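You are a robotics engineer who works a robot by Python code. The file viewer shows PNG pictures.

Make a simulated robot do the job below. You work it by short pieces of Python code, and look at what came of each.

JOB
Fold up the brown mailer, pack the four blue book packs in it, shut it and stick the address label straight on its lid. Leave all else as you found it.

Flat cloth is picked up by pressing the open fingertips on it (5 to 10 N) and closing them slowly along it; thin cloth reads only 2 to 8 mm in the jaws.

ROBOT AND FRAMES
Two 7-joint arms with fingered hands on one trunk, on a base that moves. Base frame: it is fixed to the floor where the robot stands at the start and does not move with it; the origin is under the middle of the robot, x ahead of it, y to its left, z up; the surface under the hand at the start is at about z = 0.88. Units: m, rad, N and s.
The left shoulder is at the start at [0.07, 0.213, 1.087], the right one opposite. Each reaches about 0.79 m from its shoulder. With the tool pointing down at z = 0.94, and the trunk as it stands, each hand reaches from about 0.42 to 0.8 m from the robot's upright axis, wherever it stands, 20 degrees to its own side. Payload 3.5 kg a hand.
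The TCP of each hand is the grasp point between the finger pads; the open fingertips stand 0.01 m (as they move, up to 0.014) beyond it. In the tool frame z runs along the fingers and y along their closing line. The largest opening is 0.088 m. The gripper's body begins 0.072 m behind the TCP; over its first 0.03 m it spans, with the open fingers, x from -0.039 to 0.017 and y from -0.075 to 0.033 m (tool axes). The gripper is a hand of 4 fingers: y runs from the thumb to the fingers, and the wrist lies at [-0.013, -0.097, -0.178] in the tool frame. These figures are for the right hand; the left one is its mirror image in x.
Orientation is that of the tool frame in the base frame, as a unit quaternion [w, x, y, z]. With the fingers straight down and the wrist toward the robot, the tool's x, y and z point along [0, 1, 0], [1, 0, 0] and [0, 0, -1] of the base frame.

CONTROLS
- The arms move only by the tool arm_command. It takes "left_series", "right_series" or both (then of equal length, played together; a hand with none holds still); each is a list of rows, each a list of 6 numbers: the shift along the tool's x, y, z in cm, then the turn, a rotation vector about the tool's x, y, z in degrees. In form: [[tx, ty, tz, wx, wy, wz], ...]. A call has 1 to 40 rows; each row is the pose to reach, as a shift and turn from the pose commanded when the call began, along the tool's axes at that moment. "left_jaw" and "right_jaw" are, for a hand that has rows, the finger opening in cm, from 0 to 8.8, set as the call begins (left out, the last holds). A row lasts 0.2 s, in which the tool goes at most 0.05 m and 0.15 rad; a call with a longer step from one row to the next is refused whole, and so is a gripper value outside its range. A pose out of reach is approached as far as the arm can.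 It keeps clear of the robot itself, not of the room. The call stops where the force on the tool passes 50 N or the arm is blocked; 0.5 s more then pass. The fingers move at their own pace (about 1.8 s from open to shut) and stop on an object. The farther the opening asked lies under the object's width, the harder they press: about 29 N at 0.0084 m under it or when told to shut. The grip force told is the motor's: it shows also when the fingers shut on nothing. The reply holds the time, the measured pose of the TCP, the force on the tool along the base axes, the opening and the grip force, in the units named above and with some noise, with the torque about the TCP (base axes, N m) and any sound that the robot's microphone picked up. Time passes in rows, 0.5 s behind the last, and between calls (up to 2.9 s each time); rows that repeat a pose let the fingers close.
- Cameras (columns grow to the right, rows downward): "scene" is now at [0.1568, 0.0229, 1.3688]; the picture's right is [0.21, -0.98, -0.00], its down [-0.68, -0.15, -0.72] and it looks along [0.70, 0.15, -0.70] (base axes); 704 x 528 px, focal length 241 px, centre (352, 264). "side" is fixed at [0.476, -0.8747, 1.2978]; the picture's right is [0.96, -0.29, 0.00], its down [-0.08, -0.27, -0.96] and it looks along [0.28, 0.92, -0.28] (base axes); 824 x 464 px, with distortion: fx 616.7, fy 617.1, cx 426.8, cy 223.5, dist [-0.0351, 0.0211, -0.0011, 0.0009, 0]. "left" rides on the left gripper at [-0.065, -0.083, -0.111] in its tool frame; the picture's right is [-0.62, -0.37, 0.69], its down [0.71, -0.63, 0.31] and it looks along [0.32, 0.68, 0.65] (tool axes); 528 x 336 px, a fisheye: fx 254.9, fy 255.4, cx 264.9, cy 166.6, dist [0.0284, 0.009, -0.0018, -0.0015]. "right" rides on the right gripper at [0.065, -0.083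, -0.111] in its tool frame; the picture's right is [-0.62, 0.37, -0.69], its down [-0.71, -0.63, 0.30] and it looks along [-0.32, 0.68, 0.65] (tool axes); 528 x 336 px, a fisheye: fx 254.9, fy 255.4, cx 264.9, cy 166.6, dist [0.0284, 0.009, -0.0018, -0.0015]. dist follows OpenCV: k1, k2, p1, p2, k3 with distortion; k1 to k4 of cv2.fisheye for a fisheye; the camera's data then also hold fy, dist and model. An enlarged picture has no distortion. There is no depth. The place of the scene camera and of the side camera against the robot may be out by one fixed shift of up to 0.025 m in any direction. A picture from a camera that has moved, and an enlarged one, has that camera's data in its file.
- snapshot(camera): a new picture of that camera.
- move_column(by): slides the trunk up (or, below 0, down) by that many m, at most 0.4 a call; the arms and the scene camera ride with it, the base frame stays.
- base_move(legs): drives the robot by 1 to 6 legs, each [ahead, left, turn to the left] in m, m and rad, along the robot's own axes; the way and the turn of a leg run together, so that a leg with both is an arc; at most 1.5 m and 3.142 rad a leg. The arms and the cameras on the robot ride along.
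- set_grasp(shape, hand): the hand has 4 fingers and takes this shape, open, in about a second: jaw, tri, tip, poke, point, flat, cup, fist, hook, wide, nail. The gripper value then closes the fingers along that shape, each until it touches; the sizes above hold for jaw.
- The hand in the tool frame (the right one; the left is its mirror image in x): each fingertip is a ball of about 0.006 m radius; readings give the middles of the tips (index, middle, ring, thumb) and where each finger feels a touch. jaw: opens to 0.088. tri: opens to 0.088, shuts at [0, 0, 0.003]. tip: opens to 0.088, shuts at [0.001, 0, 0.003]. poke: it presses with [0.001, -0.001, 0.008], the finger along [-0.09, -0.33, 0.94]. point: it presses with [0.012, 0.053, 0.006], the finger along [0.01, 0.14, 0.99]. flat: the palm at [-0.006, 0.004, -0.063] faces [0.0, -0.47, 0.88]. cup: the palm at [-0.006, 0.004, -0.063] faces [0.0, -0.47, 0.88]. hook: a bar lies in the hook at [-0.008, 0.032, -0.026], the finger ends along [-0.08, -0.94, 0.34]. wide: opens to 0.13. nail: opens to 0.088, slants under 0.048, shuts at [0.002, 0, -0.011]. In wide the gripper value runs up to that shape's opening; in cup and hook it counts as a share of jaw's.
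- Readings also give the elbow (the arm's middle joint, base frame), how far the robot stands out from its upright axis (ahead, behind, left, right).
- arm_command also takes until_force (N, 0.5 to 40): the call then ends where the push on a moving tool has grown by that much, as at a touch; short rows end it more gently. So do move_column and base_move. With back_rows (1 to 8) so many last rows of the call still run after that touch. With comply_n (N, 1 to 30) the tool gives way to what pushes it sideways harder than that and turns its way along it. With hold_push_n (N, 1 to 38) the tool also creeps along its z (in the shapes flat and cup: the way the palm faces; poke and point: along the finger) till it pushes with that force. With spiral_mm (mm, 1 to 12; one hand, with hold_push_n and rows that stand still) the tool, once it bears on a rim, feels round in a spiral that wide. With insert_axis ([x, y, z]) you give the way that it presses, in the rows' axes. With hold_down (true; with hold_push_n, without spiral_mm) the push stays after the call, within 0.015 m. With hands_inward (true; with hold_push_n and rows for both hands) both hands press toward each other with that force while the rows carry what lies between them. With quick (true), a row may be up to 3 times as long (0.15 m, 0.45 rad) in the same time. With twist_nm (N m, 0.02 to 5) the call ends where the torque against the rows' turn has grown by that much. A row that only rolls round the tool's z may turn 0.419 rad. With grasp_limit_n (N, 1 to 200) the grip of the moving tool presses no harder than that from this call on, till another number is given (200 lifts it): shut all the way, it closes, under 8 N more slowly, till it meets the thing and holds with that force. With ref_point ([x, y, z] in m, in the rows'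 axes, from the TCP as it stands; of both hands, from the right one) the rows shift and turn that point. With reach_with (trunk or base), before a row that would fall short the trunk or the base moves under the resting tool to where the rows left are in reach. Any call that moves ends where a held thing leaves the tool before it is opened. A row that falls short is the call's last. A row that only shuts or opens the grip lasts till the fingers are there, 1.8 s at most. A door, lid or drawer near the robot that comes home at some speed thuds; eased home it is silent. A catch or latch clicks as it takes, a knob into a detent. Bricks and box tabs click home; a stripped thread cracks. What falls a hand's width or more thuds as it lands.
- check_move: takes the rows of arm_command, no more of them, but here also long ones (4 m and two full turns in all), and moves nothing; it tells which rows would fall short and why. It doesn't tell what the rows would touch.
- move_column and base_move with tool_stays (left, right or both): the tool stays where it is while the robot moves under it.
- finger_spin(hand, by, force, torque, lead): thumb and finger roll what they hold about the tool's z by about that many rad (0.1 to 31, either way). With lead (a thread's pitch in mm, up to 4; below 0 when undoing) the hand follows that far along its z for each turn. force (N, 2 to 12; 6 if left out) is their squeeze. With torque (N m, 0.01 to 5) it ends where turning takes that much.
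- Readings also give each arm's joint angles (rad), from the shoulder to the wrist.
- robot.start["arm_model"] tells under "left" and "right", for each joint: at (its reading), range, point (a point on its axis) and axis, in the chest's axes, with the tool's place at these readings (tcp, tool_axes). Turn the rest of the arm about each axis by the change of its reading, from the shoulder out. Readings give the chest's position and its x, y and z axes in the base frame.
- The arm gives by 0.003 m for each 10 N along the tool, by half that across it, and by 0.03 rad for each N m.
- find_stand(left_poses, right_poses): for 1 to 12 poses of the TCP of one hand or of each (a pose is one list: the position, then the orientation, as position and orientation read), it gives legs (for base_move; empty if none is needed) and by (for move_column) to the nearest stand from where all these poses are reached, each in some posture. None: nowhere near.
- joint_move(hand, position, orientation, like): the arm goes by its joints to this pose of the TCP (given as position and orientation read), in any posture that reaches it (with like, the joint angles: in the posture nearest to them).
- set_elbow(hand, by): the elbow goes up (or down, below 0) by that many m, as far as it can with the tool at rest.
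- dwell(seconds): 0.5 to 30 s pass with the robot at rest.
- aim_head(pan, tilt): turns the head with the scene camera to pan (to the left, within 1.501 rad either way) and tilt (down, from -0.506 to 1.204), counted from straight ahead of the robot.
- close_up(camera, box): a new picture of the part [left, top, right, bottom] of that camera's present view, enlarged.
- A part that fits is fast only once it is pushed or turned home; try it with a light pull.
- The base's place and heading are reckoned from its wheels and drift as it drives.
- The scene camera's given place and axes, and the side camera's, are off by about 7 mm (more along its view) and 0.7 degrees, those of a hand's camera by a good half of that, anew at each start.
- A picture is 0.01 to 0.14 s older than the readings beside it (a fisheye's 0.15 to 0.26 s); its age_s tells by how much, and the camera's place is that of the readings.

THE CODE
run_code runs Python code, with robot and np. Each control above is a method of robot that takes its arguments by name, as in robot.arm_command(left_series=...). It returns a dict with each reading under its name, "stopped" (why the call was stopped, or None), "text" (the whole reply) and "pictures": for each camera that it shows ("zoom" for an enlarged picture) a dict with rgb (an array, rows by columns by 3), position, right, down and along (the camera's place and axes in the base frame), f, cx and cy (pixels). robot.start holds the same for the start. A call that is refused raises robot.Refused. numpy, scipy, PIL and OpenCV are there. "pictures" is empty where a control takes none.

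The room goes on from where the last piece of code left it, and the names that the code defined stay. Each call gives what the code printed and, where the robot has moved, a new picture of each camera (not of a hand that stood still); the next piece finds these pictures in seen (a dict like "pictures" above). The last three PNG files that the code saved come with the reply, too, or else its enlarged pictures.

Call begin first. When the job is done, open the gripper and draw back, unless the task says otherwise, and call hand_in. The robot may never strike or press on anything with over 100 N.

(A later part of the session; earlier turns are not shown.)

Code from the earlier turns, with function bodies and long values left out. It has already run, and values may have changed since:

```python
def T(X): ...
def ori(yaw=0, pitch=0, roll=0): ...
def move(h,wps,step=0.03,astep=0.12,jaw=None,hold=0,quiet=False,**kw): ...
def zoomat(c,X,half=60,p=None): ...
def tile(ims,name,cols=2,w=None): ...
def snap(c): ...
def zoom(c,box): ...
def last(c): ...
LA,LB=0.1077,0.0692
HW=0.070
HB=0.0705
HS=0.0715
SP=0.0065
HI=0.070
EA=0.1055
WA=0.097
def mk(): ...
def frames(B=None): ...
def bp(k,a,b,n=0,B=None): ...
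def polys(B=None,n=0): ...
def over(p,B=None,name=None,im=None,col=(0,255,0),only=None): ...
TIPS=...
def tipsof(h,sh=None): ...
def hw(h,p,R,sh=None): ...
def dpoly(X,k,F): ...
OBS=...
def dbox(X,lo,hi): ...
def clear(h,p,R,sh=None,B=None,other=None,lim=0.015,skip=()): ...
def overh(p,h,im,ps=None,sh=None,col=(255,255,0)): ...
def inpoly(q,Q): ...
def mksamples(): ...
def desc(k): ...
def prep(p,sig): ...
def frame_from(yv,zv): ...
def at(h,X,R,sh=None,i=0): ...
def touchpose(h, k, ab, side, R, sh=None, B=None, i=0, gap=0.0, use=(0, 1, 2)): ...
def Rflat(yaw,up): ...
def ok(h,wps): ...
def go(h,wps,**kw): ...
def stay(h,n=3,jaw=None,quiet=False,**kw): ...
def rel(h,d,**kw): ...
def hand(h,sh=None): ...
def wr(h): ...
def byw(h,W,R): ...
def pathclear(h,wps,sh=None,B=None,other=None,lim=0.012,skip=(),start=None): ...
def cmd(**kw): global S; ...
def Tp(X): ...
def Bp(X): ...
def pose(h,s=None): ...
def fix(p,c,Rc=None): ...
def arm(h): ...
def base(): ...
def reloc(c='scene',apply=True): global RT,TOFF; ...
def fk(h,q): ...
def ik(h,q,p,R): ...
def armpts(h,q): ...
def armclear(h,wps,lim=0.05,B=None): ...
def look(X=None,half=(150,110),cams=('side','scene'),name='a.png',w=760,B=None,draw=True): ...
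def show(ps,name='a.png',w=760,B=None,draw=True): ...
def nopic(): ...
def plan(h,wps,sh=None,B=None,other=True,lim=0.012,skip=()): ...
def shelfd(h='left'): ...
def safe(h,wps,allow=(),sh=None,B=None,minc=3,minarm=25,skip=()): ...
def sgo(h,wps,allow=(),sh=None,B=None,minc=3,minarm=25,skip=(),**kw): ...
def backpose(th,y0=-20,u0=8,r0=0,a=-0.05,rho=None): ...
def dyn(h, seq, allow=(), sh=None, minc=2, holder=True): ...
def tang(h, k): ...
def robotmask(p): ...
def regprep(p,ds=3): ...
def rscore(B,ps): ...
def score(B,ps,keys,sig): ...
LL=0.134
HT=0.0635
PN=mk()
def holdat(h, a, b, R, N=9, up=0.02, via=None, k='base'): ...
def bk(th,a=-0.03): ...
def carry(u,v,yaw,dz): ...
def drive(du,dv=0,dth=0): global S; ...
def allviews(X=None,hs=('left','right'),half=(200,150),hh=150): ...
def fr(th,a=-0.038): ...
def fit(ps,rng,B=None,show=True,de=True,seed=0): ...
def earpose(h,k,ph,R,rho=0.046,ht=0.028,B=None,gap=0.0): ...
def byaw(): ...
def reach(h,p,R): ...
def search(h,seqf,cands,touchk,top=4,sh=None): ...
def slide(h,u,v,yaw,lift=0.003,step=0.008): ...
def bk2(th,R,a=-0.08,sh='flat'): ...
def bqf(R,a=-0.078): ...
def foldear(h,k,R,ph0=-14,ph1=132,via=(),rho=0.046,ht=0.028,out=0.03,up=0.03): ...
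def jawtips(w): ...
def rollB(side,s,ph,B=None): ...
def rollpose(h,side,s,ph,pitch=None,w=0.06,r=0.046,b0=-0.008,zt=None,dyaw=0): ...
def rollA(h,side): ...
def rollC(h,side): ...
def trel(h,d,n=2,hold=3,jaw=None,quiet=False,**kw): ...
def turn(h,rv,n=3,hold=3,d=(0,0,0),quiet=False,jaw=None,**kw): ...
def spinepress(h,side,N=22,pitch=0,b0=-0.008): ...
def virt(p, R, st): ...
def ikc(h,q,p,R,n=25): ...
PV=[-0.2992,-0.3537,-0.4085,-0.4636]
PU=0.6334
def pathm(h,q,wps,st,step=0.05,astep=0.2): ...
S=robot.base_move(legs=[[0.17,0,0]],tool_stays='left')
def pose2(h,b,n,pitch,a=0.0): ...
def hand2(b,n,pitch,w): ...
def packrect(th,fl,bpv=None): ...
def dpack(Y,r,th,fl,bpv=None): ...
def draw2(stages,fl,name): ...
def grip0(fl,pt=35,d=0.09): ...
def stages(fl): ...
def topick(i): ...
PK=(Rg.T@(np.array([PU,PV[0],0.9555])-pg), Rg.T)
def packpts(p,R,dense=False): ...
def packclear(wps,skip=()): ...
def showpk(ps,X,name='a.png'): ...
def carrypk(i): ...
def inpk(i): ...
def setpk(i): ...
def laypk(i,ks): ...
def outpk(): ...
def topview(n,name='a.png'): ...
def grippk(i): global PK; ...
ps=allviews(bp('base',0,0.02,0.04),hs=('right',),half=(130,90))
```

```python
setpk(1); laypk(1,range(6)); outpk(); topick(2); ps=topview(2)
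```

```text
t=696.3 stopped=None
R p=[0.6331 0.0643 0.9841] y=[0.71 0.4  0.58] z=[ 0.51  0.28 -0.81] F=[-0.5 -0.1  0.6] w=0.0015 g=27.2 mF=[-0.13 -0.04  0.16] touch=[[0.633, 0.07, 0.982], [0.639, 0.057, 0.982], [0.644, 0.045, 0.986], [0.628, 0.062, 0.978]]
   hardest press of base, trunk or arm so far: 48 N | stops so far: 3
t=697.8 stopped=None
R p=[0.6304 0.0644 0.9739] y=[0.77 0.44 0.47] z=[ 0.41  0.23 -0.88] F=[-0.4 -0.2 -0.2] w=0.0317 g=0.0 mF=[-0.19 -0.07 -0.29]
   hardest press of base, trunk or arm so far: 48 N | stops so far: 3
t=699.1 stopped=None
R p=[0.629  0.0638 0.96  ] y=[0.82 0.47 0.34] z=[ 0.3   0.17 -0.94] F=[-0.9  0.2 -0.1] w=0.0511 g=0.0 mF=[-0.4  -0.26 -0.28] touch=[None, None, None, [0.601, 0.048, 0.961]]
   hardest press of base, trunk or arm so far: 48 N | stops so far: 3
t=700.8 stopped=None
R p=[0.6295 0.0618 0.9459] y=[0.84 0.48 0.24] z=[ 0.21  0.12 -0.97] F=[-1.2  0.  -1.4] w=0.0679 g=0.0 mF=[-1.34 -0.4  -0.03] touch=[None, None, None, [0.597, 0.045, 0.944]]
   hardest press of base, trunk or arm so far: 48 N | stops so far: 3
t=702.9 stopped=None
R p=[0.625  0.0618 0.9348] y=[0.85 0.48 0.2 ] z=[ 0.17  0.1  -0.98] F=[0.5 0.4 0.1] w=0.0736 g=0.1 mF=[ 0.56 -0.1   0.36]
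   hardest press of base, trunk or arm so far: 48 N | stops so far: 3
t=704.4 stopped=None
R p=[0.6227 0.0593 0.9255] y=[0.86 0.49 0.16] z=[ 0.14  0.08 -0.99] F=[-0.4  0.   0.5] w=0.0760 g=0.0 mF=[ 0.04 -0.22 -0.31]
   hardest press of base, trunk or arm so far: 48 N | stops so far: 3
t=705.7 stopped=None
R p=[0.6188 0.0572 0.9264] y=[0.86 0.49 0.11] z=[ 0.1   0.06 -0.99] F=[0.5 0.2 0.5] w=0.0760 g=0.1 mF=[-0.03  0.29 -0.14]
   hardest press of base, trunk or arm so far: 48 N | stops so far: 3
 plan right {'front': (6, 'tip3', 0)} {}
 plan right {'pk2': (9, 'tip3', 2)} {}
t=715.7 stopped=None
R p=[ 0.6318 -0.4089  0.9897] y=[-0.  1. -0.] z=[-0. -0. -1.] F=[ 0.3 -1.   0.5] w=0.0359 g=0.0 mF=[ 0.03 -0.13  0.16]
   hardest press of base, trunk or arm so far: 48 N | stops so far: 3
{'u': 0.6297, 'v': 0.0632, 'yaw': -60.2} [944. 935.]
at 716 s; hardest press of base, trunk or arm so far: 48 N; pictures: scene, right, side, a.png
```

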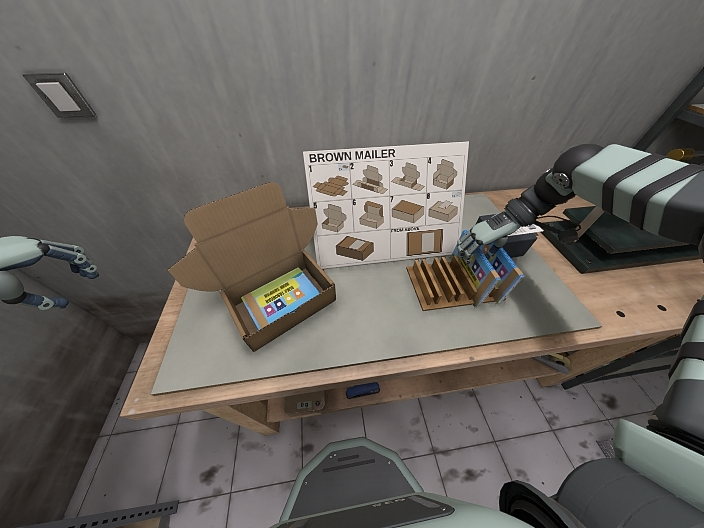

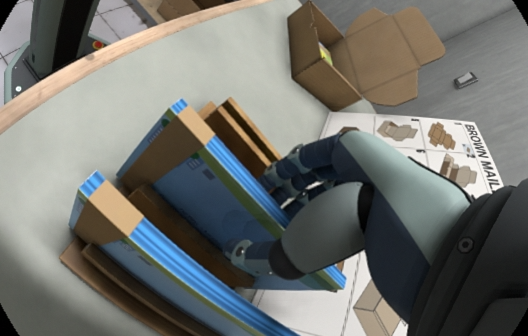

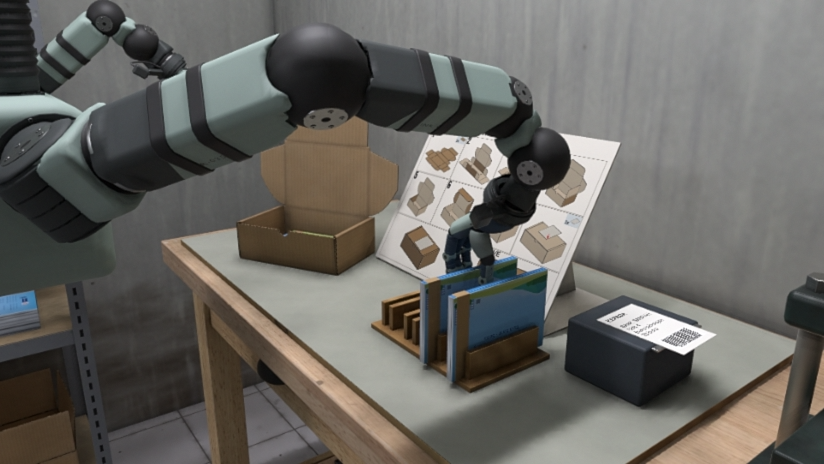

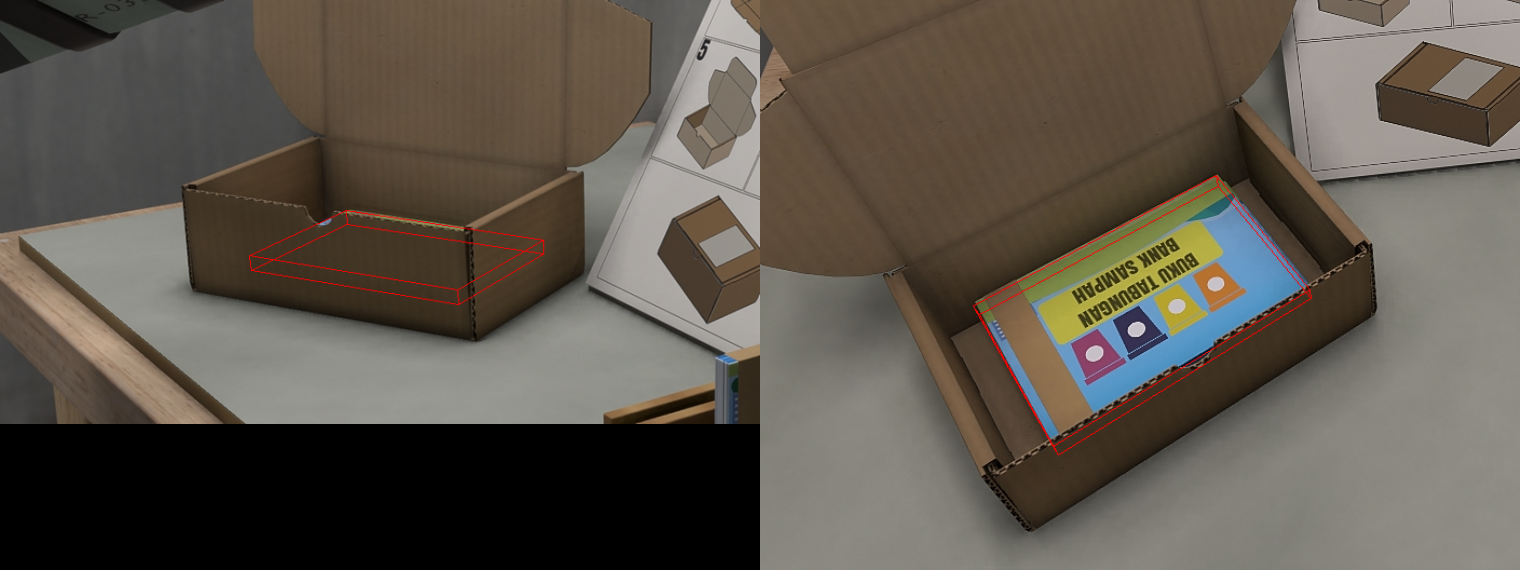

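```python
grippk(2); carrypk(2); inpk(2)
q=snap('right'); ps=allviews(bp('base',0,0.02,0.04),hs=('right',),half=(130,90)); showpk(ps[1:],packpts(*pose('right')),'b.png')
F=T(S['right_mean force']); assert F[2]<-0.3 and S['right_touch'][3] is not None
setpk(2); laypk(2,range(6)); outpk(); topick(3); ps=topview(3)
```

```text
t=719.0 stopped=None
R p=[ 0.6371 -0.4089  0.9898] y=[-0.  1. -0.] z=[-0. -0. -1.] F=[0.1 1.3 0.4] w=0.0001 g=26.8 mF=[-0.03 -0.04  0.11] touch=[[0.632, -0.406, 0.987], [0.647, -0.406, 0.987], [0.659, -0.407, 0.99], [0.637, -0.416, 0.988]]
   hardest press of base, trunk or arm so far: 48 N | stops so far: 3
{}
t=728.4 stopped=None
R p=[0.6248 0.0624 1.0904] y=[0.84 0.48 0.26] z=[ 0.23  0.13 -0.96] F=[ 0.1  0.1 -1.4] w=0.0000 g=27.5 mF=[ 0.14  0.05 -0.85] touch=[[0.625, 0.07, 1.088], [0.631, 0.057, 1.088], [0.637, 0.042, 1.091], [0.62, 0.059, 1.085]]
   hardest press of base, trunk or arm so far: 48 N | stops so far: 3
{'back': 10}
t=730.9 stopped=None
R p=[0.6357 0.0635 1.0014] y=[0.71 0.41 0.57] z=[ 0.49  0.28 -0.83] F=[-0.   0.4 -0.8] w=0.0000 g=27.0 mF=[ 0.05 -0.01 -0.87] touch=[[0.637, 0.071, 1.0], [0.642, 0.057, 1.0], [0.648, 0.044, 1.001], [0.632, 0.061, 0.994]]
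   hardest press of base, trunk or arm so far: 48 N | stops so far: 3
t=732.2 stopped=None
R p=[0.6348 0.068  0.9955] y=[0.71 0.4  0.58] z=[ 0.51  0.29 -0.81] F=[-0.6 -0.2  0.2] w=0.0000 g=27.1 mF=[-0.01  0.08  0.61] touch=[[0.636, 0.075, 0.994], [0.642, 0.063, 0.994], [0.647, 0.048, 0.996], [0.631, 0.066, 0.989]]
   hardest press of base, trunk or arm so far: 48 N | stops so far: 3
t=733.9 stopped=None
R p=[0.6328 0.064  0.9822] y=[0.77 0.44 0.47] z=[ 0.41  0.23 -0.88] F=[ 0.3 -0.1 -0.5] w=0.0292 g=0.1 mF=[-0.38  0.16 -0.04] touch=[None, None, None, [0.609, 0.051, 0.985]]
   hardest press of base, trunk or arm so far: 48 N | stops so far: 3
t=736.2 stopped=None
R p=[0.6328 0.0659 0.9707] y=[0.82 0.47 0.34] z=[ 0.29  0.18 -0.94] F=[-0.7  0.1  0.5] w=0.0510 g=0.0 mF=[-0.74 -0.4   0.05] touch=[None, None, None, [0.604, 0.049, 0.973]]
   hardest press of base, trunk or arm so far: 48 N | stops so far: 3
t=737.8 stopped=None
R p=[0.6328 0.0648 0.9546] y=[0.84 0.48 0.25] z=[ 0.21  0.12 -0.97] F=[-0.5 -0.7  0.7] w=0.0657 g=0.0 mF=[-0.86 -0.68 -0.36] touch=[None, None, None, [0.599, 0.046, 0.959]]
   hardest press of base, trunk or arm so far: 48 N | stops so far: 3
t=739.7 stopped=None
R p=[0.6297 0.0616 0.9438] y=[0.85 0.49 0.19] z=[ 0.17  0.09 -0.98] F=[-1.  -1.4 -1. ] w=0.0750 g=0.1 mF=[-0.79 -0.86 -0.04] touch=[None, None, None, [0.596, 0.043, 0.945]]
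   hardest press of base, trunk or arm so far: 48 N | stops so far: 3
t=741.0 stopped=None
R p=[0.6255 0.0625 0.9377] y=[0.86 0.49 0.15] z=[ 0.13  0.07 -0.99] F=[ 0.6  0.5 -0.6] w=0.0766 g=0.0 mF=[ 0.16  0.17 -0.17]
   hardest press of base, trunk or arm so far: 48 N | stops so far: 3
t=742.1 stopped=None
R p=[0.6206 0.0581 0.9345] y=[0.86 0.49 0.12] z=[ 0.11  0.06 -0.99] F=[-0.1  0.8 -0.2] w=0.0766 g=0.1 mF=[ 0.11 -0.32 -0.02]
   hardest press of base, trunk or arm so far: 48 N | stops so far: 3
 plan right {'front': (5, 'tip3', 0)} {}
 plan right {'pk3': (9, 'tip3', 4)} {}
t=752.4 stopped=None
R p=[ 0.6373 -0.4618  0.9895] y=[0. 1. 0.] z=[ 0.  0. -1.] F=[ 0.  -0.2 -0.4] w=0.0350 g=0.0 mF=[ 0.15 -0.23 -0.04]
   hardest press of base, trunk or arm so far: 48 N | stops so far: 3
{'u': 0.6319, 'v': 0.0634, 'yaw': -60.4} [969. 969.]
at 752 s; hardest press of base, trunk or arm so far: 48 N; pictures: scene, right, side, b.png, a.png
```

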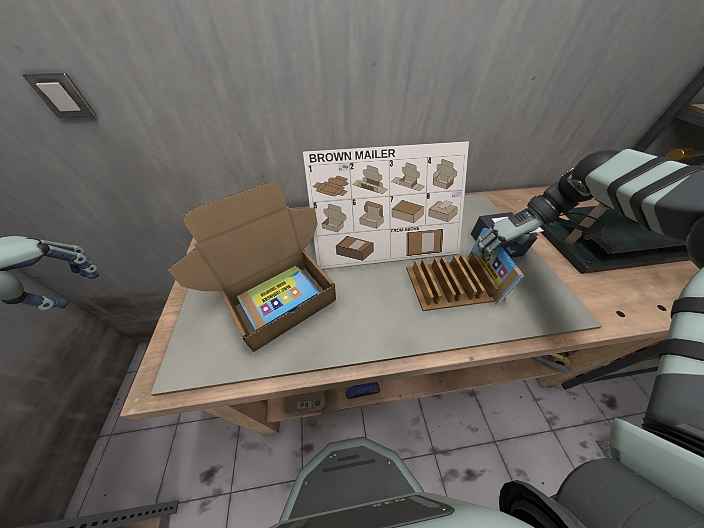

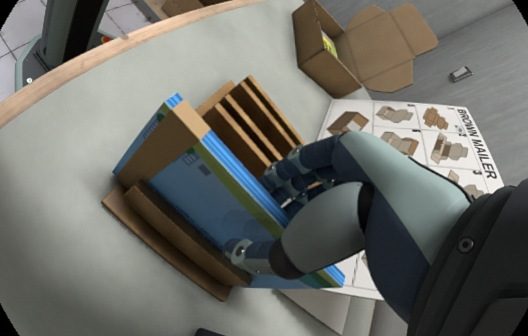

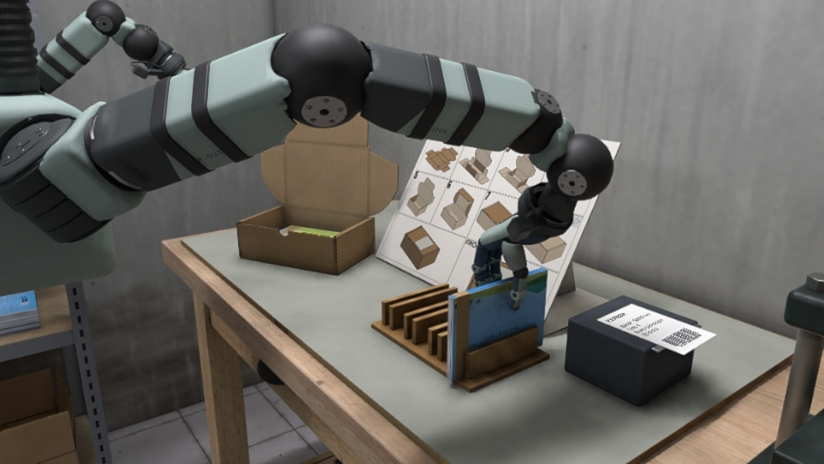

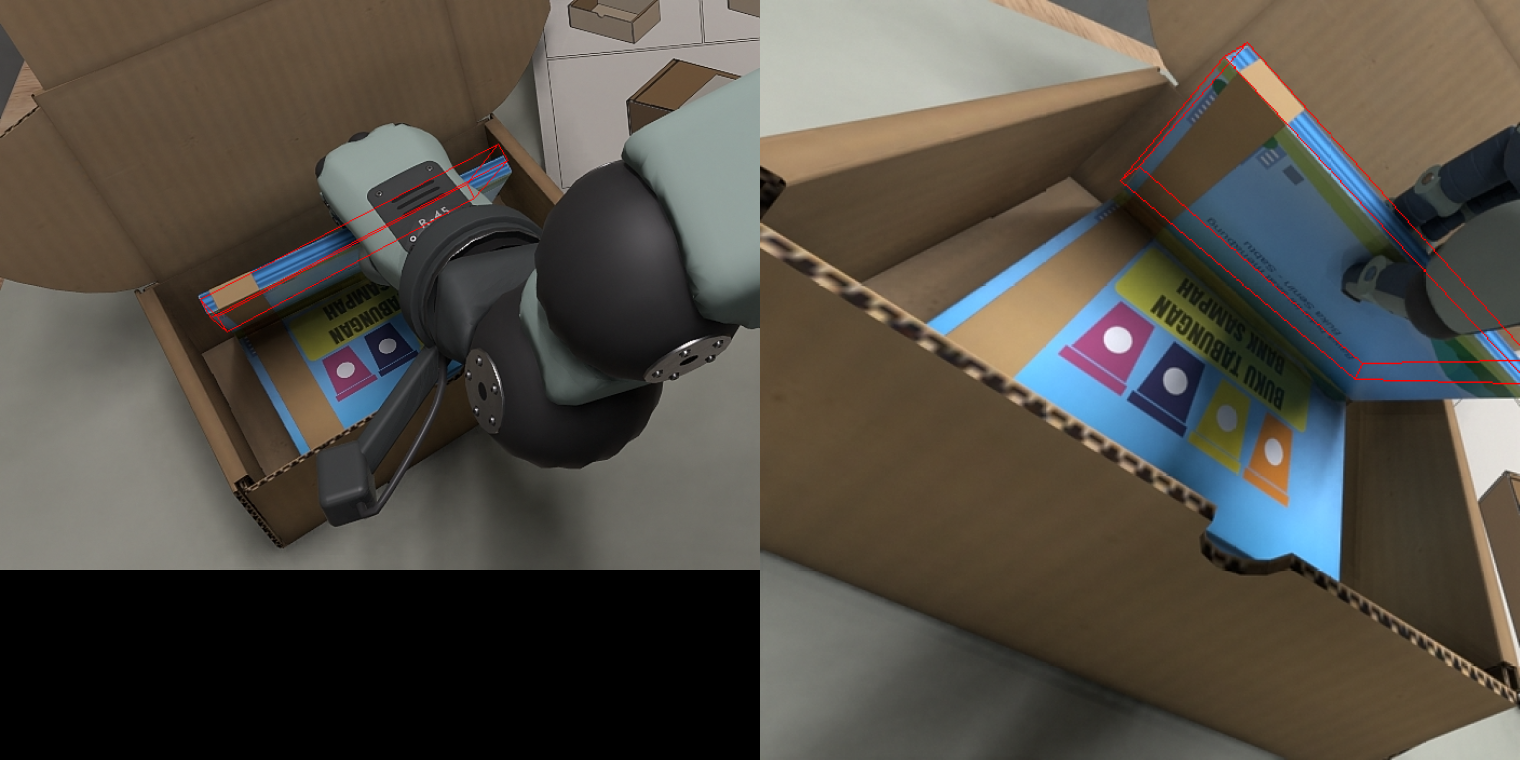

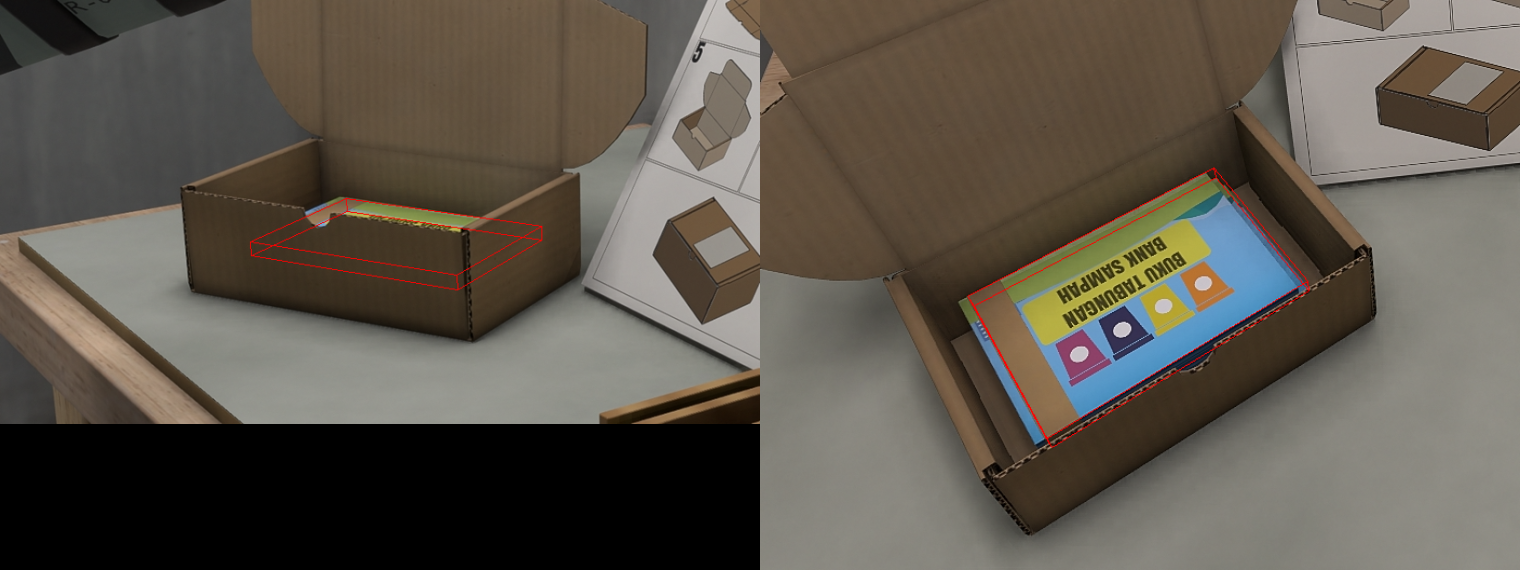

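```python
grippk(3)
aoff=-PK[0][0]*-1+0.001; print(PK[0],aoff)
def pose2(h,b,n,pitch,a=None):
    return bp('base',aoff if a is None else a,b,n), ori(byaw(),pitch)
carrypk(3); inpk(3)
F=T(S['right_mean force']); assert F[2]<-0.3 and S['right_touch'][3] is not None
setpk(3); laypk(3,range(6)); outpk(); ps=topview(4)
```

```text
t=755.5 stopped=None
R p=[ 0.635  -0.466   0.9908] y=[-0.01  1.   -0.01] z=[-0.   -0.01 -1.  ] F=[0.5 0.  0.3] w=0.0000 g=27.1 mF=[0.16 0.34 0.25] touch=[[0.629, -0.464, 0.986], [0.644, -0.464, 0.988], [0.658, -0.464, 0.991], [0.634, -0.474, 0.988]]
   hardest press of base, trunk or arm so far: 48 N | stops so far: 3
[0.0016 0.0027 0.0353] 0.002568062503169608
{}
t=765.4 stopped=None
R p=[0.6308 0.0607 1.0905] y=[0.84 0.47 0.26] z=[ 0.23  0.13 -0.97] F=[-0.5  0.4 -0.5] w=0.0000 g=26.5 mF=[-0.07  0.18 -0.87] touch=[[0.631, 0.066, 1.087], [0.638, 0.052, 1.087], [0.642, 0.041, 1.09], [0.624, 0.057, 1.085]]
   hardest press of base, trunk or arm so far: 48 N | stops so far: 3
{'back': 8, 'lid': 15}
t=768.0 stopped=None
R p=[0.639  0.0625 1.0107] y=[0.72 0.4  0.57] z=[ 0.5   0.28 -0.82] F=[ 0.7 -0.2 -1.1] w=0.0000 g=26.7 mF=[ 0.15  0.1  -1.04] touch=[[0.64, 0.069, 1.009], [0.646, 0.055, 1.009], [0.65, 0.043, 1.011], [0.635, 0.06, 1.004]]
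   hardest press of base, trunk or arm so far: 48 N | stops so far: 3
t=769.3 stopped=None
R p=[0.6414 0.0637 1.0047] y=[0.71 0.41 0.58] z=[ 0.5   0.28 -0.82] F=[-0.6 -1.   1.6] w=0.0000 g=27.1 mF=[-0.63 -0.16  0.94] touch=[[0.642, 0.071, 1.003], [0.648, 0.057, 1.003], [0.653, 0.044, 1.005], [0.638, 0.061, 0.998]]
   hardest press of base, trunk or arm so far: 48 N | stops so far: 3
t=771.0 stopped=None
R p=[0.635  0.0647 0.9926] y=[0.77 0.44 0.47] z=[ 0.41  0.24 -0.88] F=[-0.1  0.  -1. ] w=0.0326 g=0.0 mF=[-0.33 -0.31  0.11]
   hardest press of base, trunk or arm so far: 48 N | stops so far: 3
t=772.6 stopped=None
R p=[0.6353 0.0622 0.9806] y=[0.82 0.46 0.34] z=[ 0.29  0.17 -0.94] F=[-0.9 -0.7  0.6] w=0.0521 g=0.0 mF=[-0.91 -0.15 -0.41] touch=[None, None, None, [0.607, 0.046, 0.983]]
   hardest press of base, trunk or arm so far: 48 N | stops so far: 3
t=774.2 stopped=None
R p=[0.6348 0.0639 0.9654] y=[0.85 0.48 0.24] z=[ 0.21  0.12 -0.97] F=[-1.7 -1.4  0.4] w=0.0677 g=0.1 mF=[-1.4  -1.04  0.51] touch=[None, None, None, [0.601, 0.044, 0.968]]
   hardest press of base, trunk or arm so far: 48 N | stops so far: 3
t=776.2 stopped=None
R p=[0.6348 0.0587 0.9552] y=[0.85 0.48 0.2 ] z=[ 0.17  0.09 -0.98] F=[-0.4 -0.4  0.6] w=0.0744 g=0.2 mF=[-1.21 -0.22 -0.13] touch=[None, None, None, [0.601, 0.041, 0.957]]
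   hardest press of base, trunk or arm so far: 48 N | stops so far: 3
t=777.7 stopped=None
R p=[0.6277 0.0608 0.9475] y=[0.86 0.49 0.16] z=[ 0.14  0.08 -0.99] F=[ 0.4  0.4 -0.7] w=0.0759 g=0.1 mF=[ 0.03 -0.1   0.2 ]
   hardest press of base, trunk or arm so far: 48 N | stops so far: 3
t=778.8 stopped=None
R p=[0.6262 0.0564 0.9435] y=[0.86 0.49 0.12] z=[ 0.11  0.06 -0.99] F=[-0.3  0.2 -0.4] w=0.0759 g=0.1 mF=[-0.64 -0.17 -0.26]
   hardest press of base, trunk or arm so far: 48 N | stops so far: 3
 plan right {'front': (6, 'tip3', 0)} {}
{'u': 0.6333, 'v': 0.0654, 'yaw': -60.1} [921. 921.]
at 784 s; hardest press of base, trunk or arm so far: 48 N; pictures: scene, right, side, a.png
```

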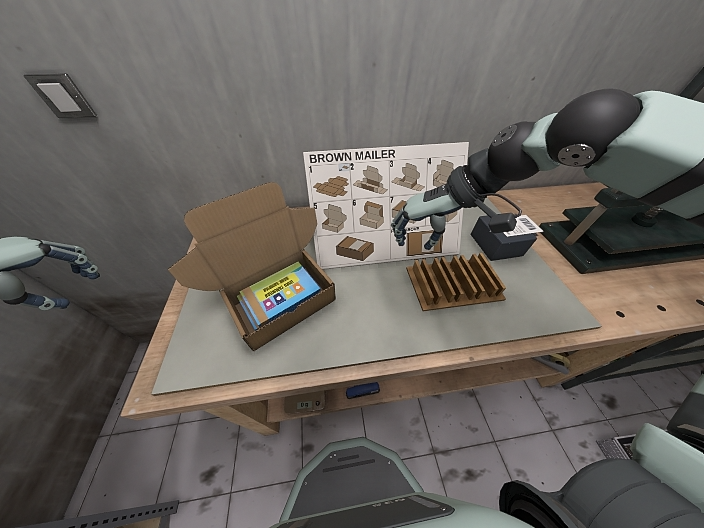

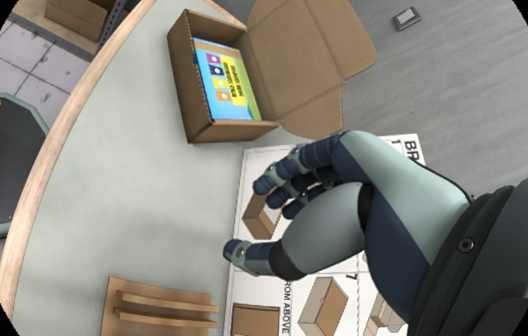

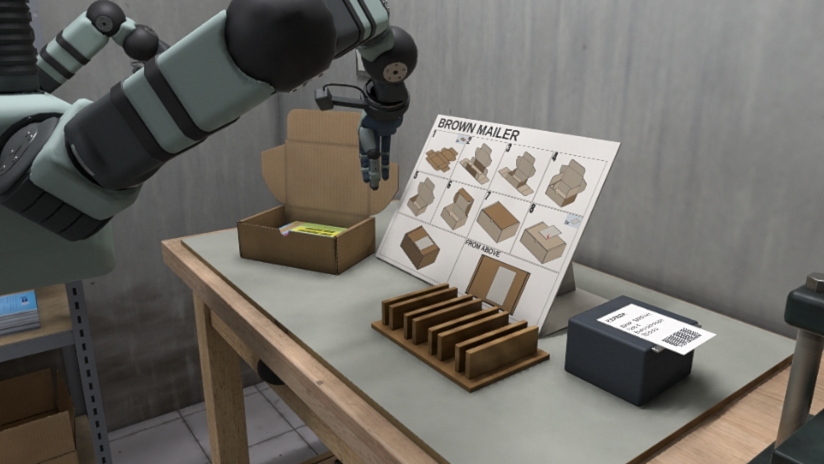

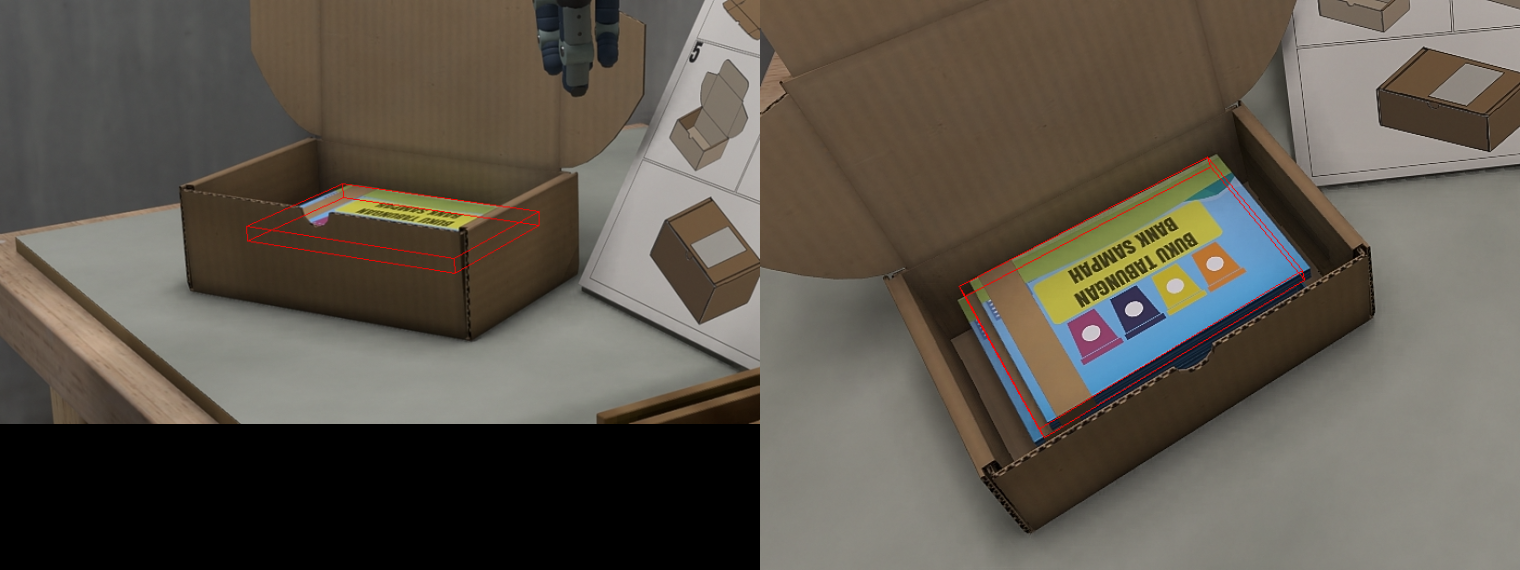

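```python
aoff=0
for k in ('lid','wP','tuck','back','iP','pP'): print(k,PN[k][:3],np.round(PN[k][3],4).tolist())
print(LA,LB,HW,HB,LL,HT,HS,SP,HI,EA,WA)
OBS['rack']=([0.55,-0.50,0.89],[0.72,-0.27,0.955])
R=ori(byaw()+90,0); pg=bp('base',LA-0.004,-0.012,0.060)
sgo('right',[(pg+[0,0,0.10],R),(pg+[0,0,0.04],R)],jaw=0.03,quiet=True)
sgo('right',[(pg,R)],step=0.012,hold=2)
stay('right',7,jaw=0.0,grasp_limit_n=25)
ps=look(bp('base',0,0,0.05),half=(130,90))
```

```text
lid ('back', (0, 0.1397), (0, 1)) [[-0.097, 0.1397], [0.097, 0.1397], [0.097, 0.2737], [-0.097, 0.2737]]
wP ('lid', (0.097, 0), (1, 0)) [[0.097, 0.1427], [0.115, 0.1477], [0.133, 0.1607], [0.149, 0.1817], [0.16, 0.1987], [0.16, 0.2467], [0.097, 0.2667]]
tuck ('lid', (0, 0.2737), (0, 1)) [[-0.0945, 0.2737], [0.0945, 0.2737], [0.0945, 0.3152], [0.088, 0.3307], [0.072, 0.3372], [-0.072, 0.3372], [-0.088, 0.3307], [-0.0945, 0.3152]]
back ('base', (0, 0.0692), (0, 1)) [[-0.1055, 0.0692], [0.1055, 0.0692], [0.1055, 0.1397], [-0.1055, 0.1397]]
iP ('pP', (0.1857, 0), (1, 0)) [[0.1857, -0.066], [0.2557, -0.063], [0.2557, -0.049], [0.2587, -0.047], [0.2587, -0.026], [0.2557, -0.024], [0.2557, 0.024], [0.2587, 0.026], [0.2587, 0.047], [0.2557, 0.049], [0.2557, 0.063], [0.1857, 0.066]]
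pP ('sP', (0.1792, 0), (1, 0)) [[0.1792, -0.066], [0.1857, -0.066], [0.1857, 0.066], [0.1792, 0.066]]
0.1077 0.0692 0.07 0.0705 0.134 0.0635 0.0715 0.0065 0.07 0.1055 0.097
 plan right {} {'card2': 29}
 plan right {'sP': (5, 'tip3', 2), 'pP': (6, 'tip3', 2), 'eFP': (5, 'tip3', 4), 'iP': (9, 'tip0', 4)} {'card2': 29}
t=788.5 stopped=None
R p=[ 0.6719 -0.0338  0.9526] y=[-0.5   0.87  0.  ] z=[-0.  0. -1.] F=[-0.3 -0.7  0. ] w=0.0304 g=0.0 mF=[ 0.12  0.22 -0.3 ]
   hardest press of base, trunk or arm so far: 48 N | stops so far: 3
t=792.0 stopped=None
R p=[ 0.6707 -0.0341  0.9522] y=[-0.5   0.87  0.  ] z=[-0.  0. -1.] F=[ 1.   0.8 -0.2] w=0.0046 g=25.2 mF=[0.26 0.74 0.34] touch=[[0.664, -0.033, 0.949], [0.675, -0.026, 0.949], [0.688, -0.019, 0.953], [0.674, -0.039, 0.951]]
   hardest press of base, trunk or arm so far: 48 N | stops so far: 3
at 792 s; hardest press of base, trunk or arm so far: 48 N; pictures: scene, right, side, a.png
```

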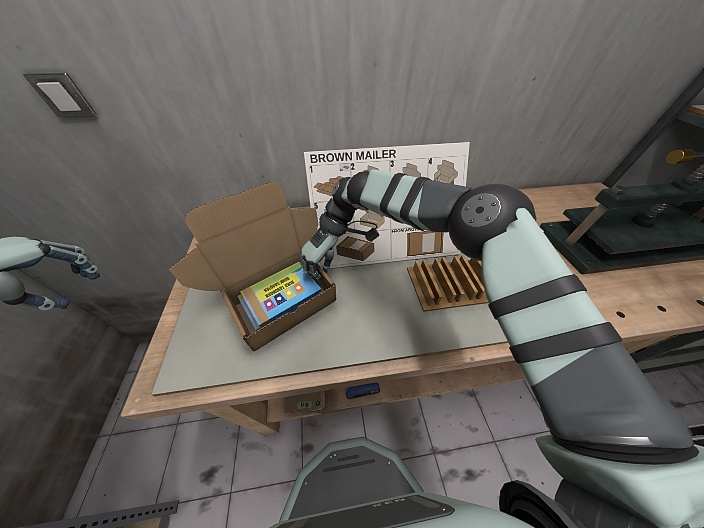

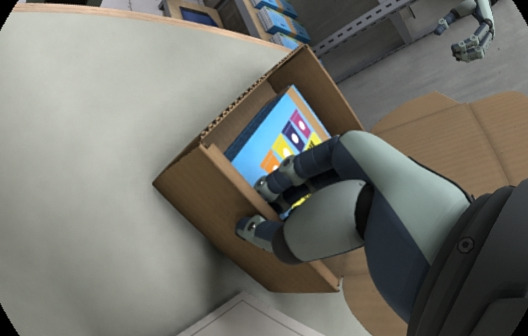

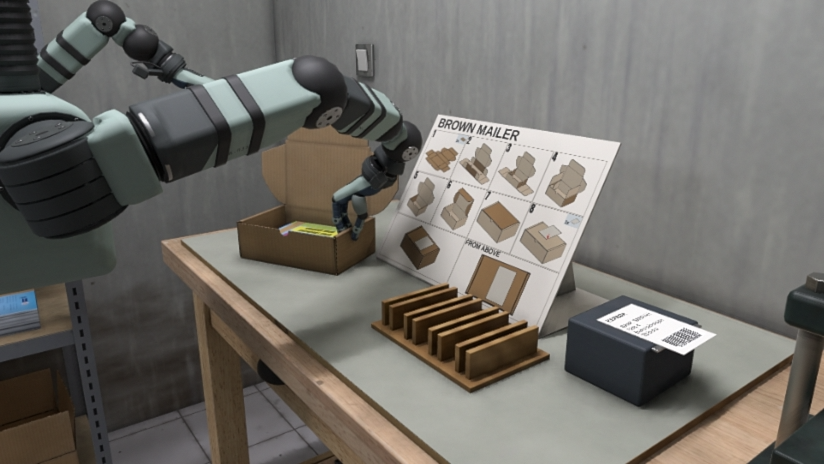

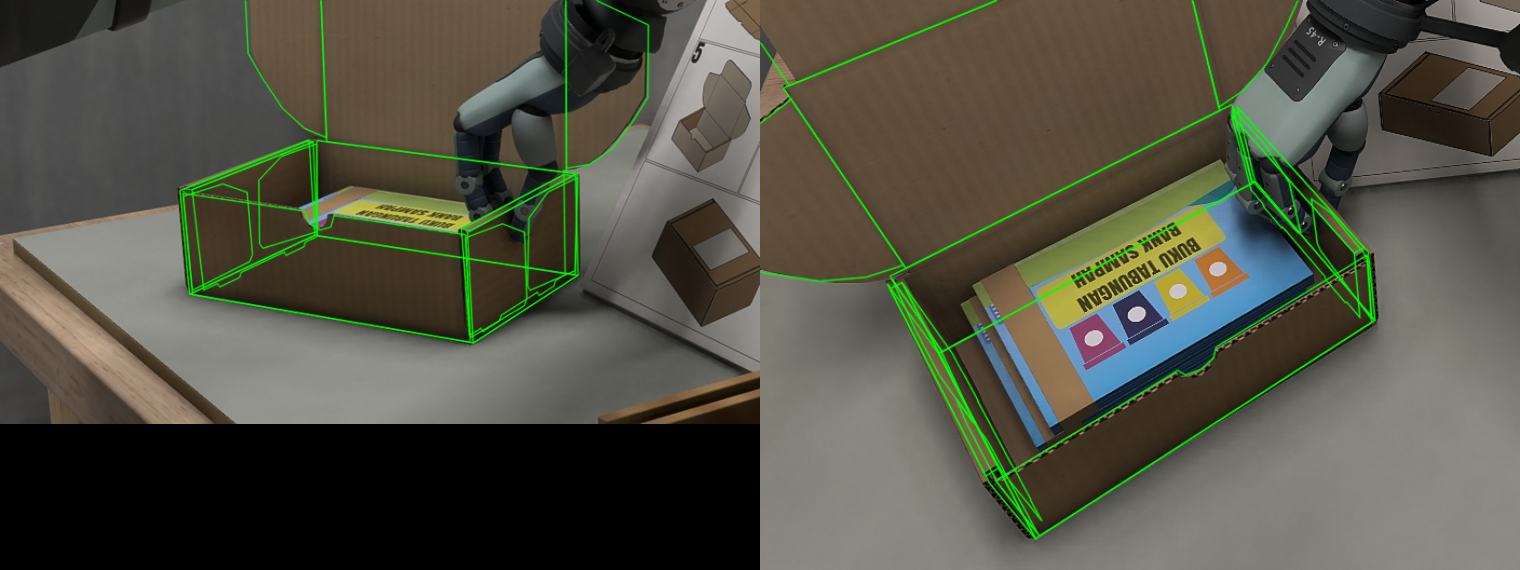

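```python
slide('right',0.585,0.0,-90,lift=0.0,step=0.006)
ps=look(bp('base',0,0,0.05),half=(130,90),draw=False); fit(ps,{'u':0.02,'v':0.012,'yaw':15}); show(ps)
```

```text
plan right {} {'card2': 32}
t=797.1 stopped=None
R p=[ 0.5675 -0.1042  0.952 ] y=[0. 1. 0.] z=[-0.01  0.   -1.  ] F=[0.6 0.3 0.6] w=0.0046 g=25.2 touch=[[0.563, -0.099, 0.949], [0.576, -0.1, 0.95], [0.591, -0.101, 0.953], [0.567, -0.109, 0.95]]
   hardest press of base, trunk or arm so far: 48 N | stops so far: 3
{'u': 0.5888, 'v': -0.0001, 'yaw': -93.6} [797. 797.]
at 797 s; hardest press of base, trunk or arm so far: 48 N; pictures: scene, right, side, a.png
```

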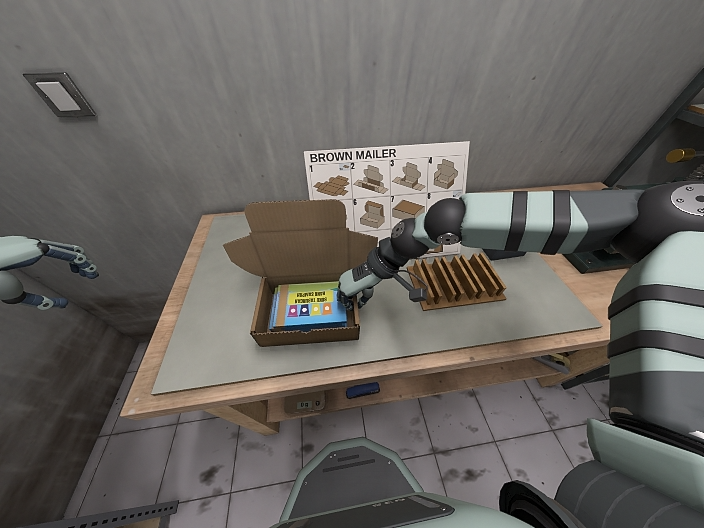

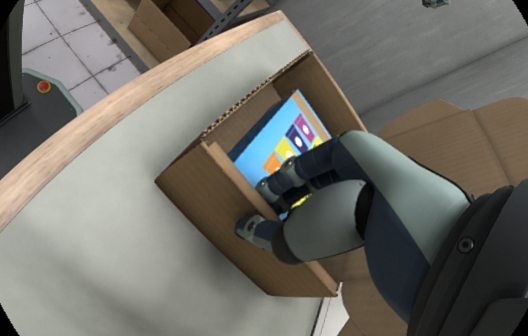

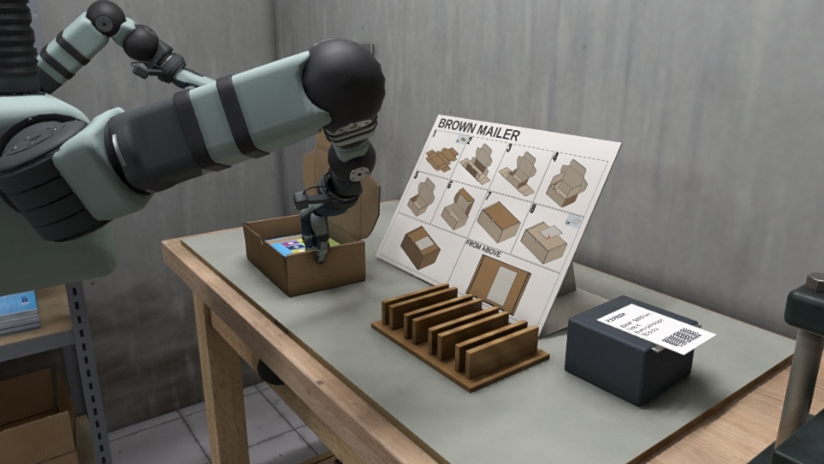

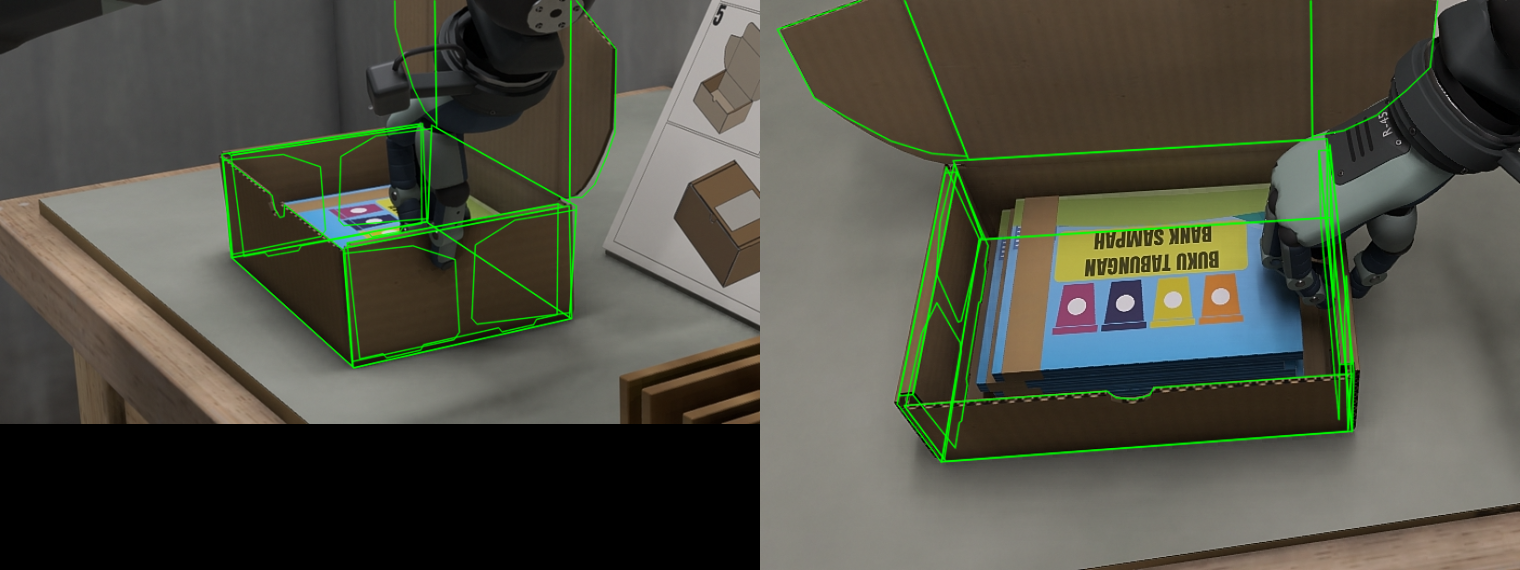

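```python
stay('right',4,jaw=0.028,quiet=True)
p,R=pose('right')
sgo('right',[(p+[0,0,0.05],R),((0.52,-0.28,1.07),ori(50,10))],allow=('sP','iP','pP','eFP','eBP'),quiet=True)
ps=look(bp('base',0,0.02,0.09),half=(150,110),draw=False); fit(ps,{'u':0.005,'v':0.005,'yaw':3}); fit(ps,{'front':4,'back':5,'sP':4,'sN':4,'lid':6,'tuck':6,'wP':6,'wN':6}); show(ps)
z1=zoomat('scene',bp('base',-0.09,0.05,0.07),half=22); z2=zoomat('scene',bp('base',0.09,0.05,0.07),half=22); tile([z1['rgb'],z2['rgb']],'b.png',w=760)
print(TIPS)
```

```text
plan right {'iP': (7, 'tip0', 0), 'pP': (8, 'tip0', 0), 'sP': (9, 'tip3', 0), 'eFP': (10, 'tip3', 0)} {}
{'u': 0.5884, 'v': -0.0006, 'yaw': -93.6} [1009. 1009.]
{'front': 89.9, 'back': 86.5, 'sP': 90.1, 'sN': 88.7, 'lid': -0.3, 'tuck': 2.1, 'wP': 7.2, 'wN': 4.2} [934. 930.]
{'jaw': [[0.0048, 0.0494, 0.002], [-0.0081, 0.0496, 0.0033], [-0.0227, 0.0507, 0.0], [0.0005, -0.0504, 0.001]], 'shut': [[0.005, 0.006, 0.003], [-0.009, 0.006, 0.003], [-0.023, 0.006, 0], [0, -0.007, 0.003]], 'point': [[0.0106, 0.0544, -0.0012], [-0.0084, -0.0051, -0.0462], [-0.0218, -0.0093, -0.0465], [0.0165, 0.0291, -0.0222]], 'poke': [[0.001, 0.002, 0.003], [-0.0082, -0.0034, -0.0372], [-0.0219, -0.0055, -0.0438], [0.0113, 0.001, -0.0322]], 'flat': [[0.0081, 0.076, -0.0141], [-0.0091, 0.0839, -0.0098], [-0.0264, 0.0755, -0.0132], [0.0355, 0.046, -0.039]]}
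at 801 s; hardest press of base, trunk or arm so far: 48 N; pictures: scene, right, side, a.png, b.png
```

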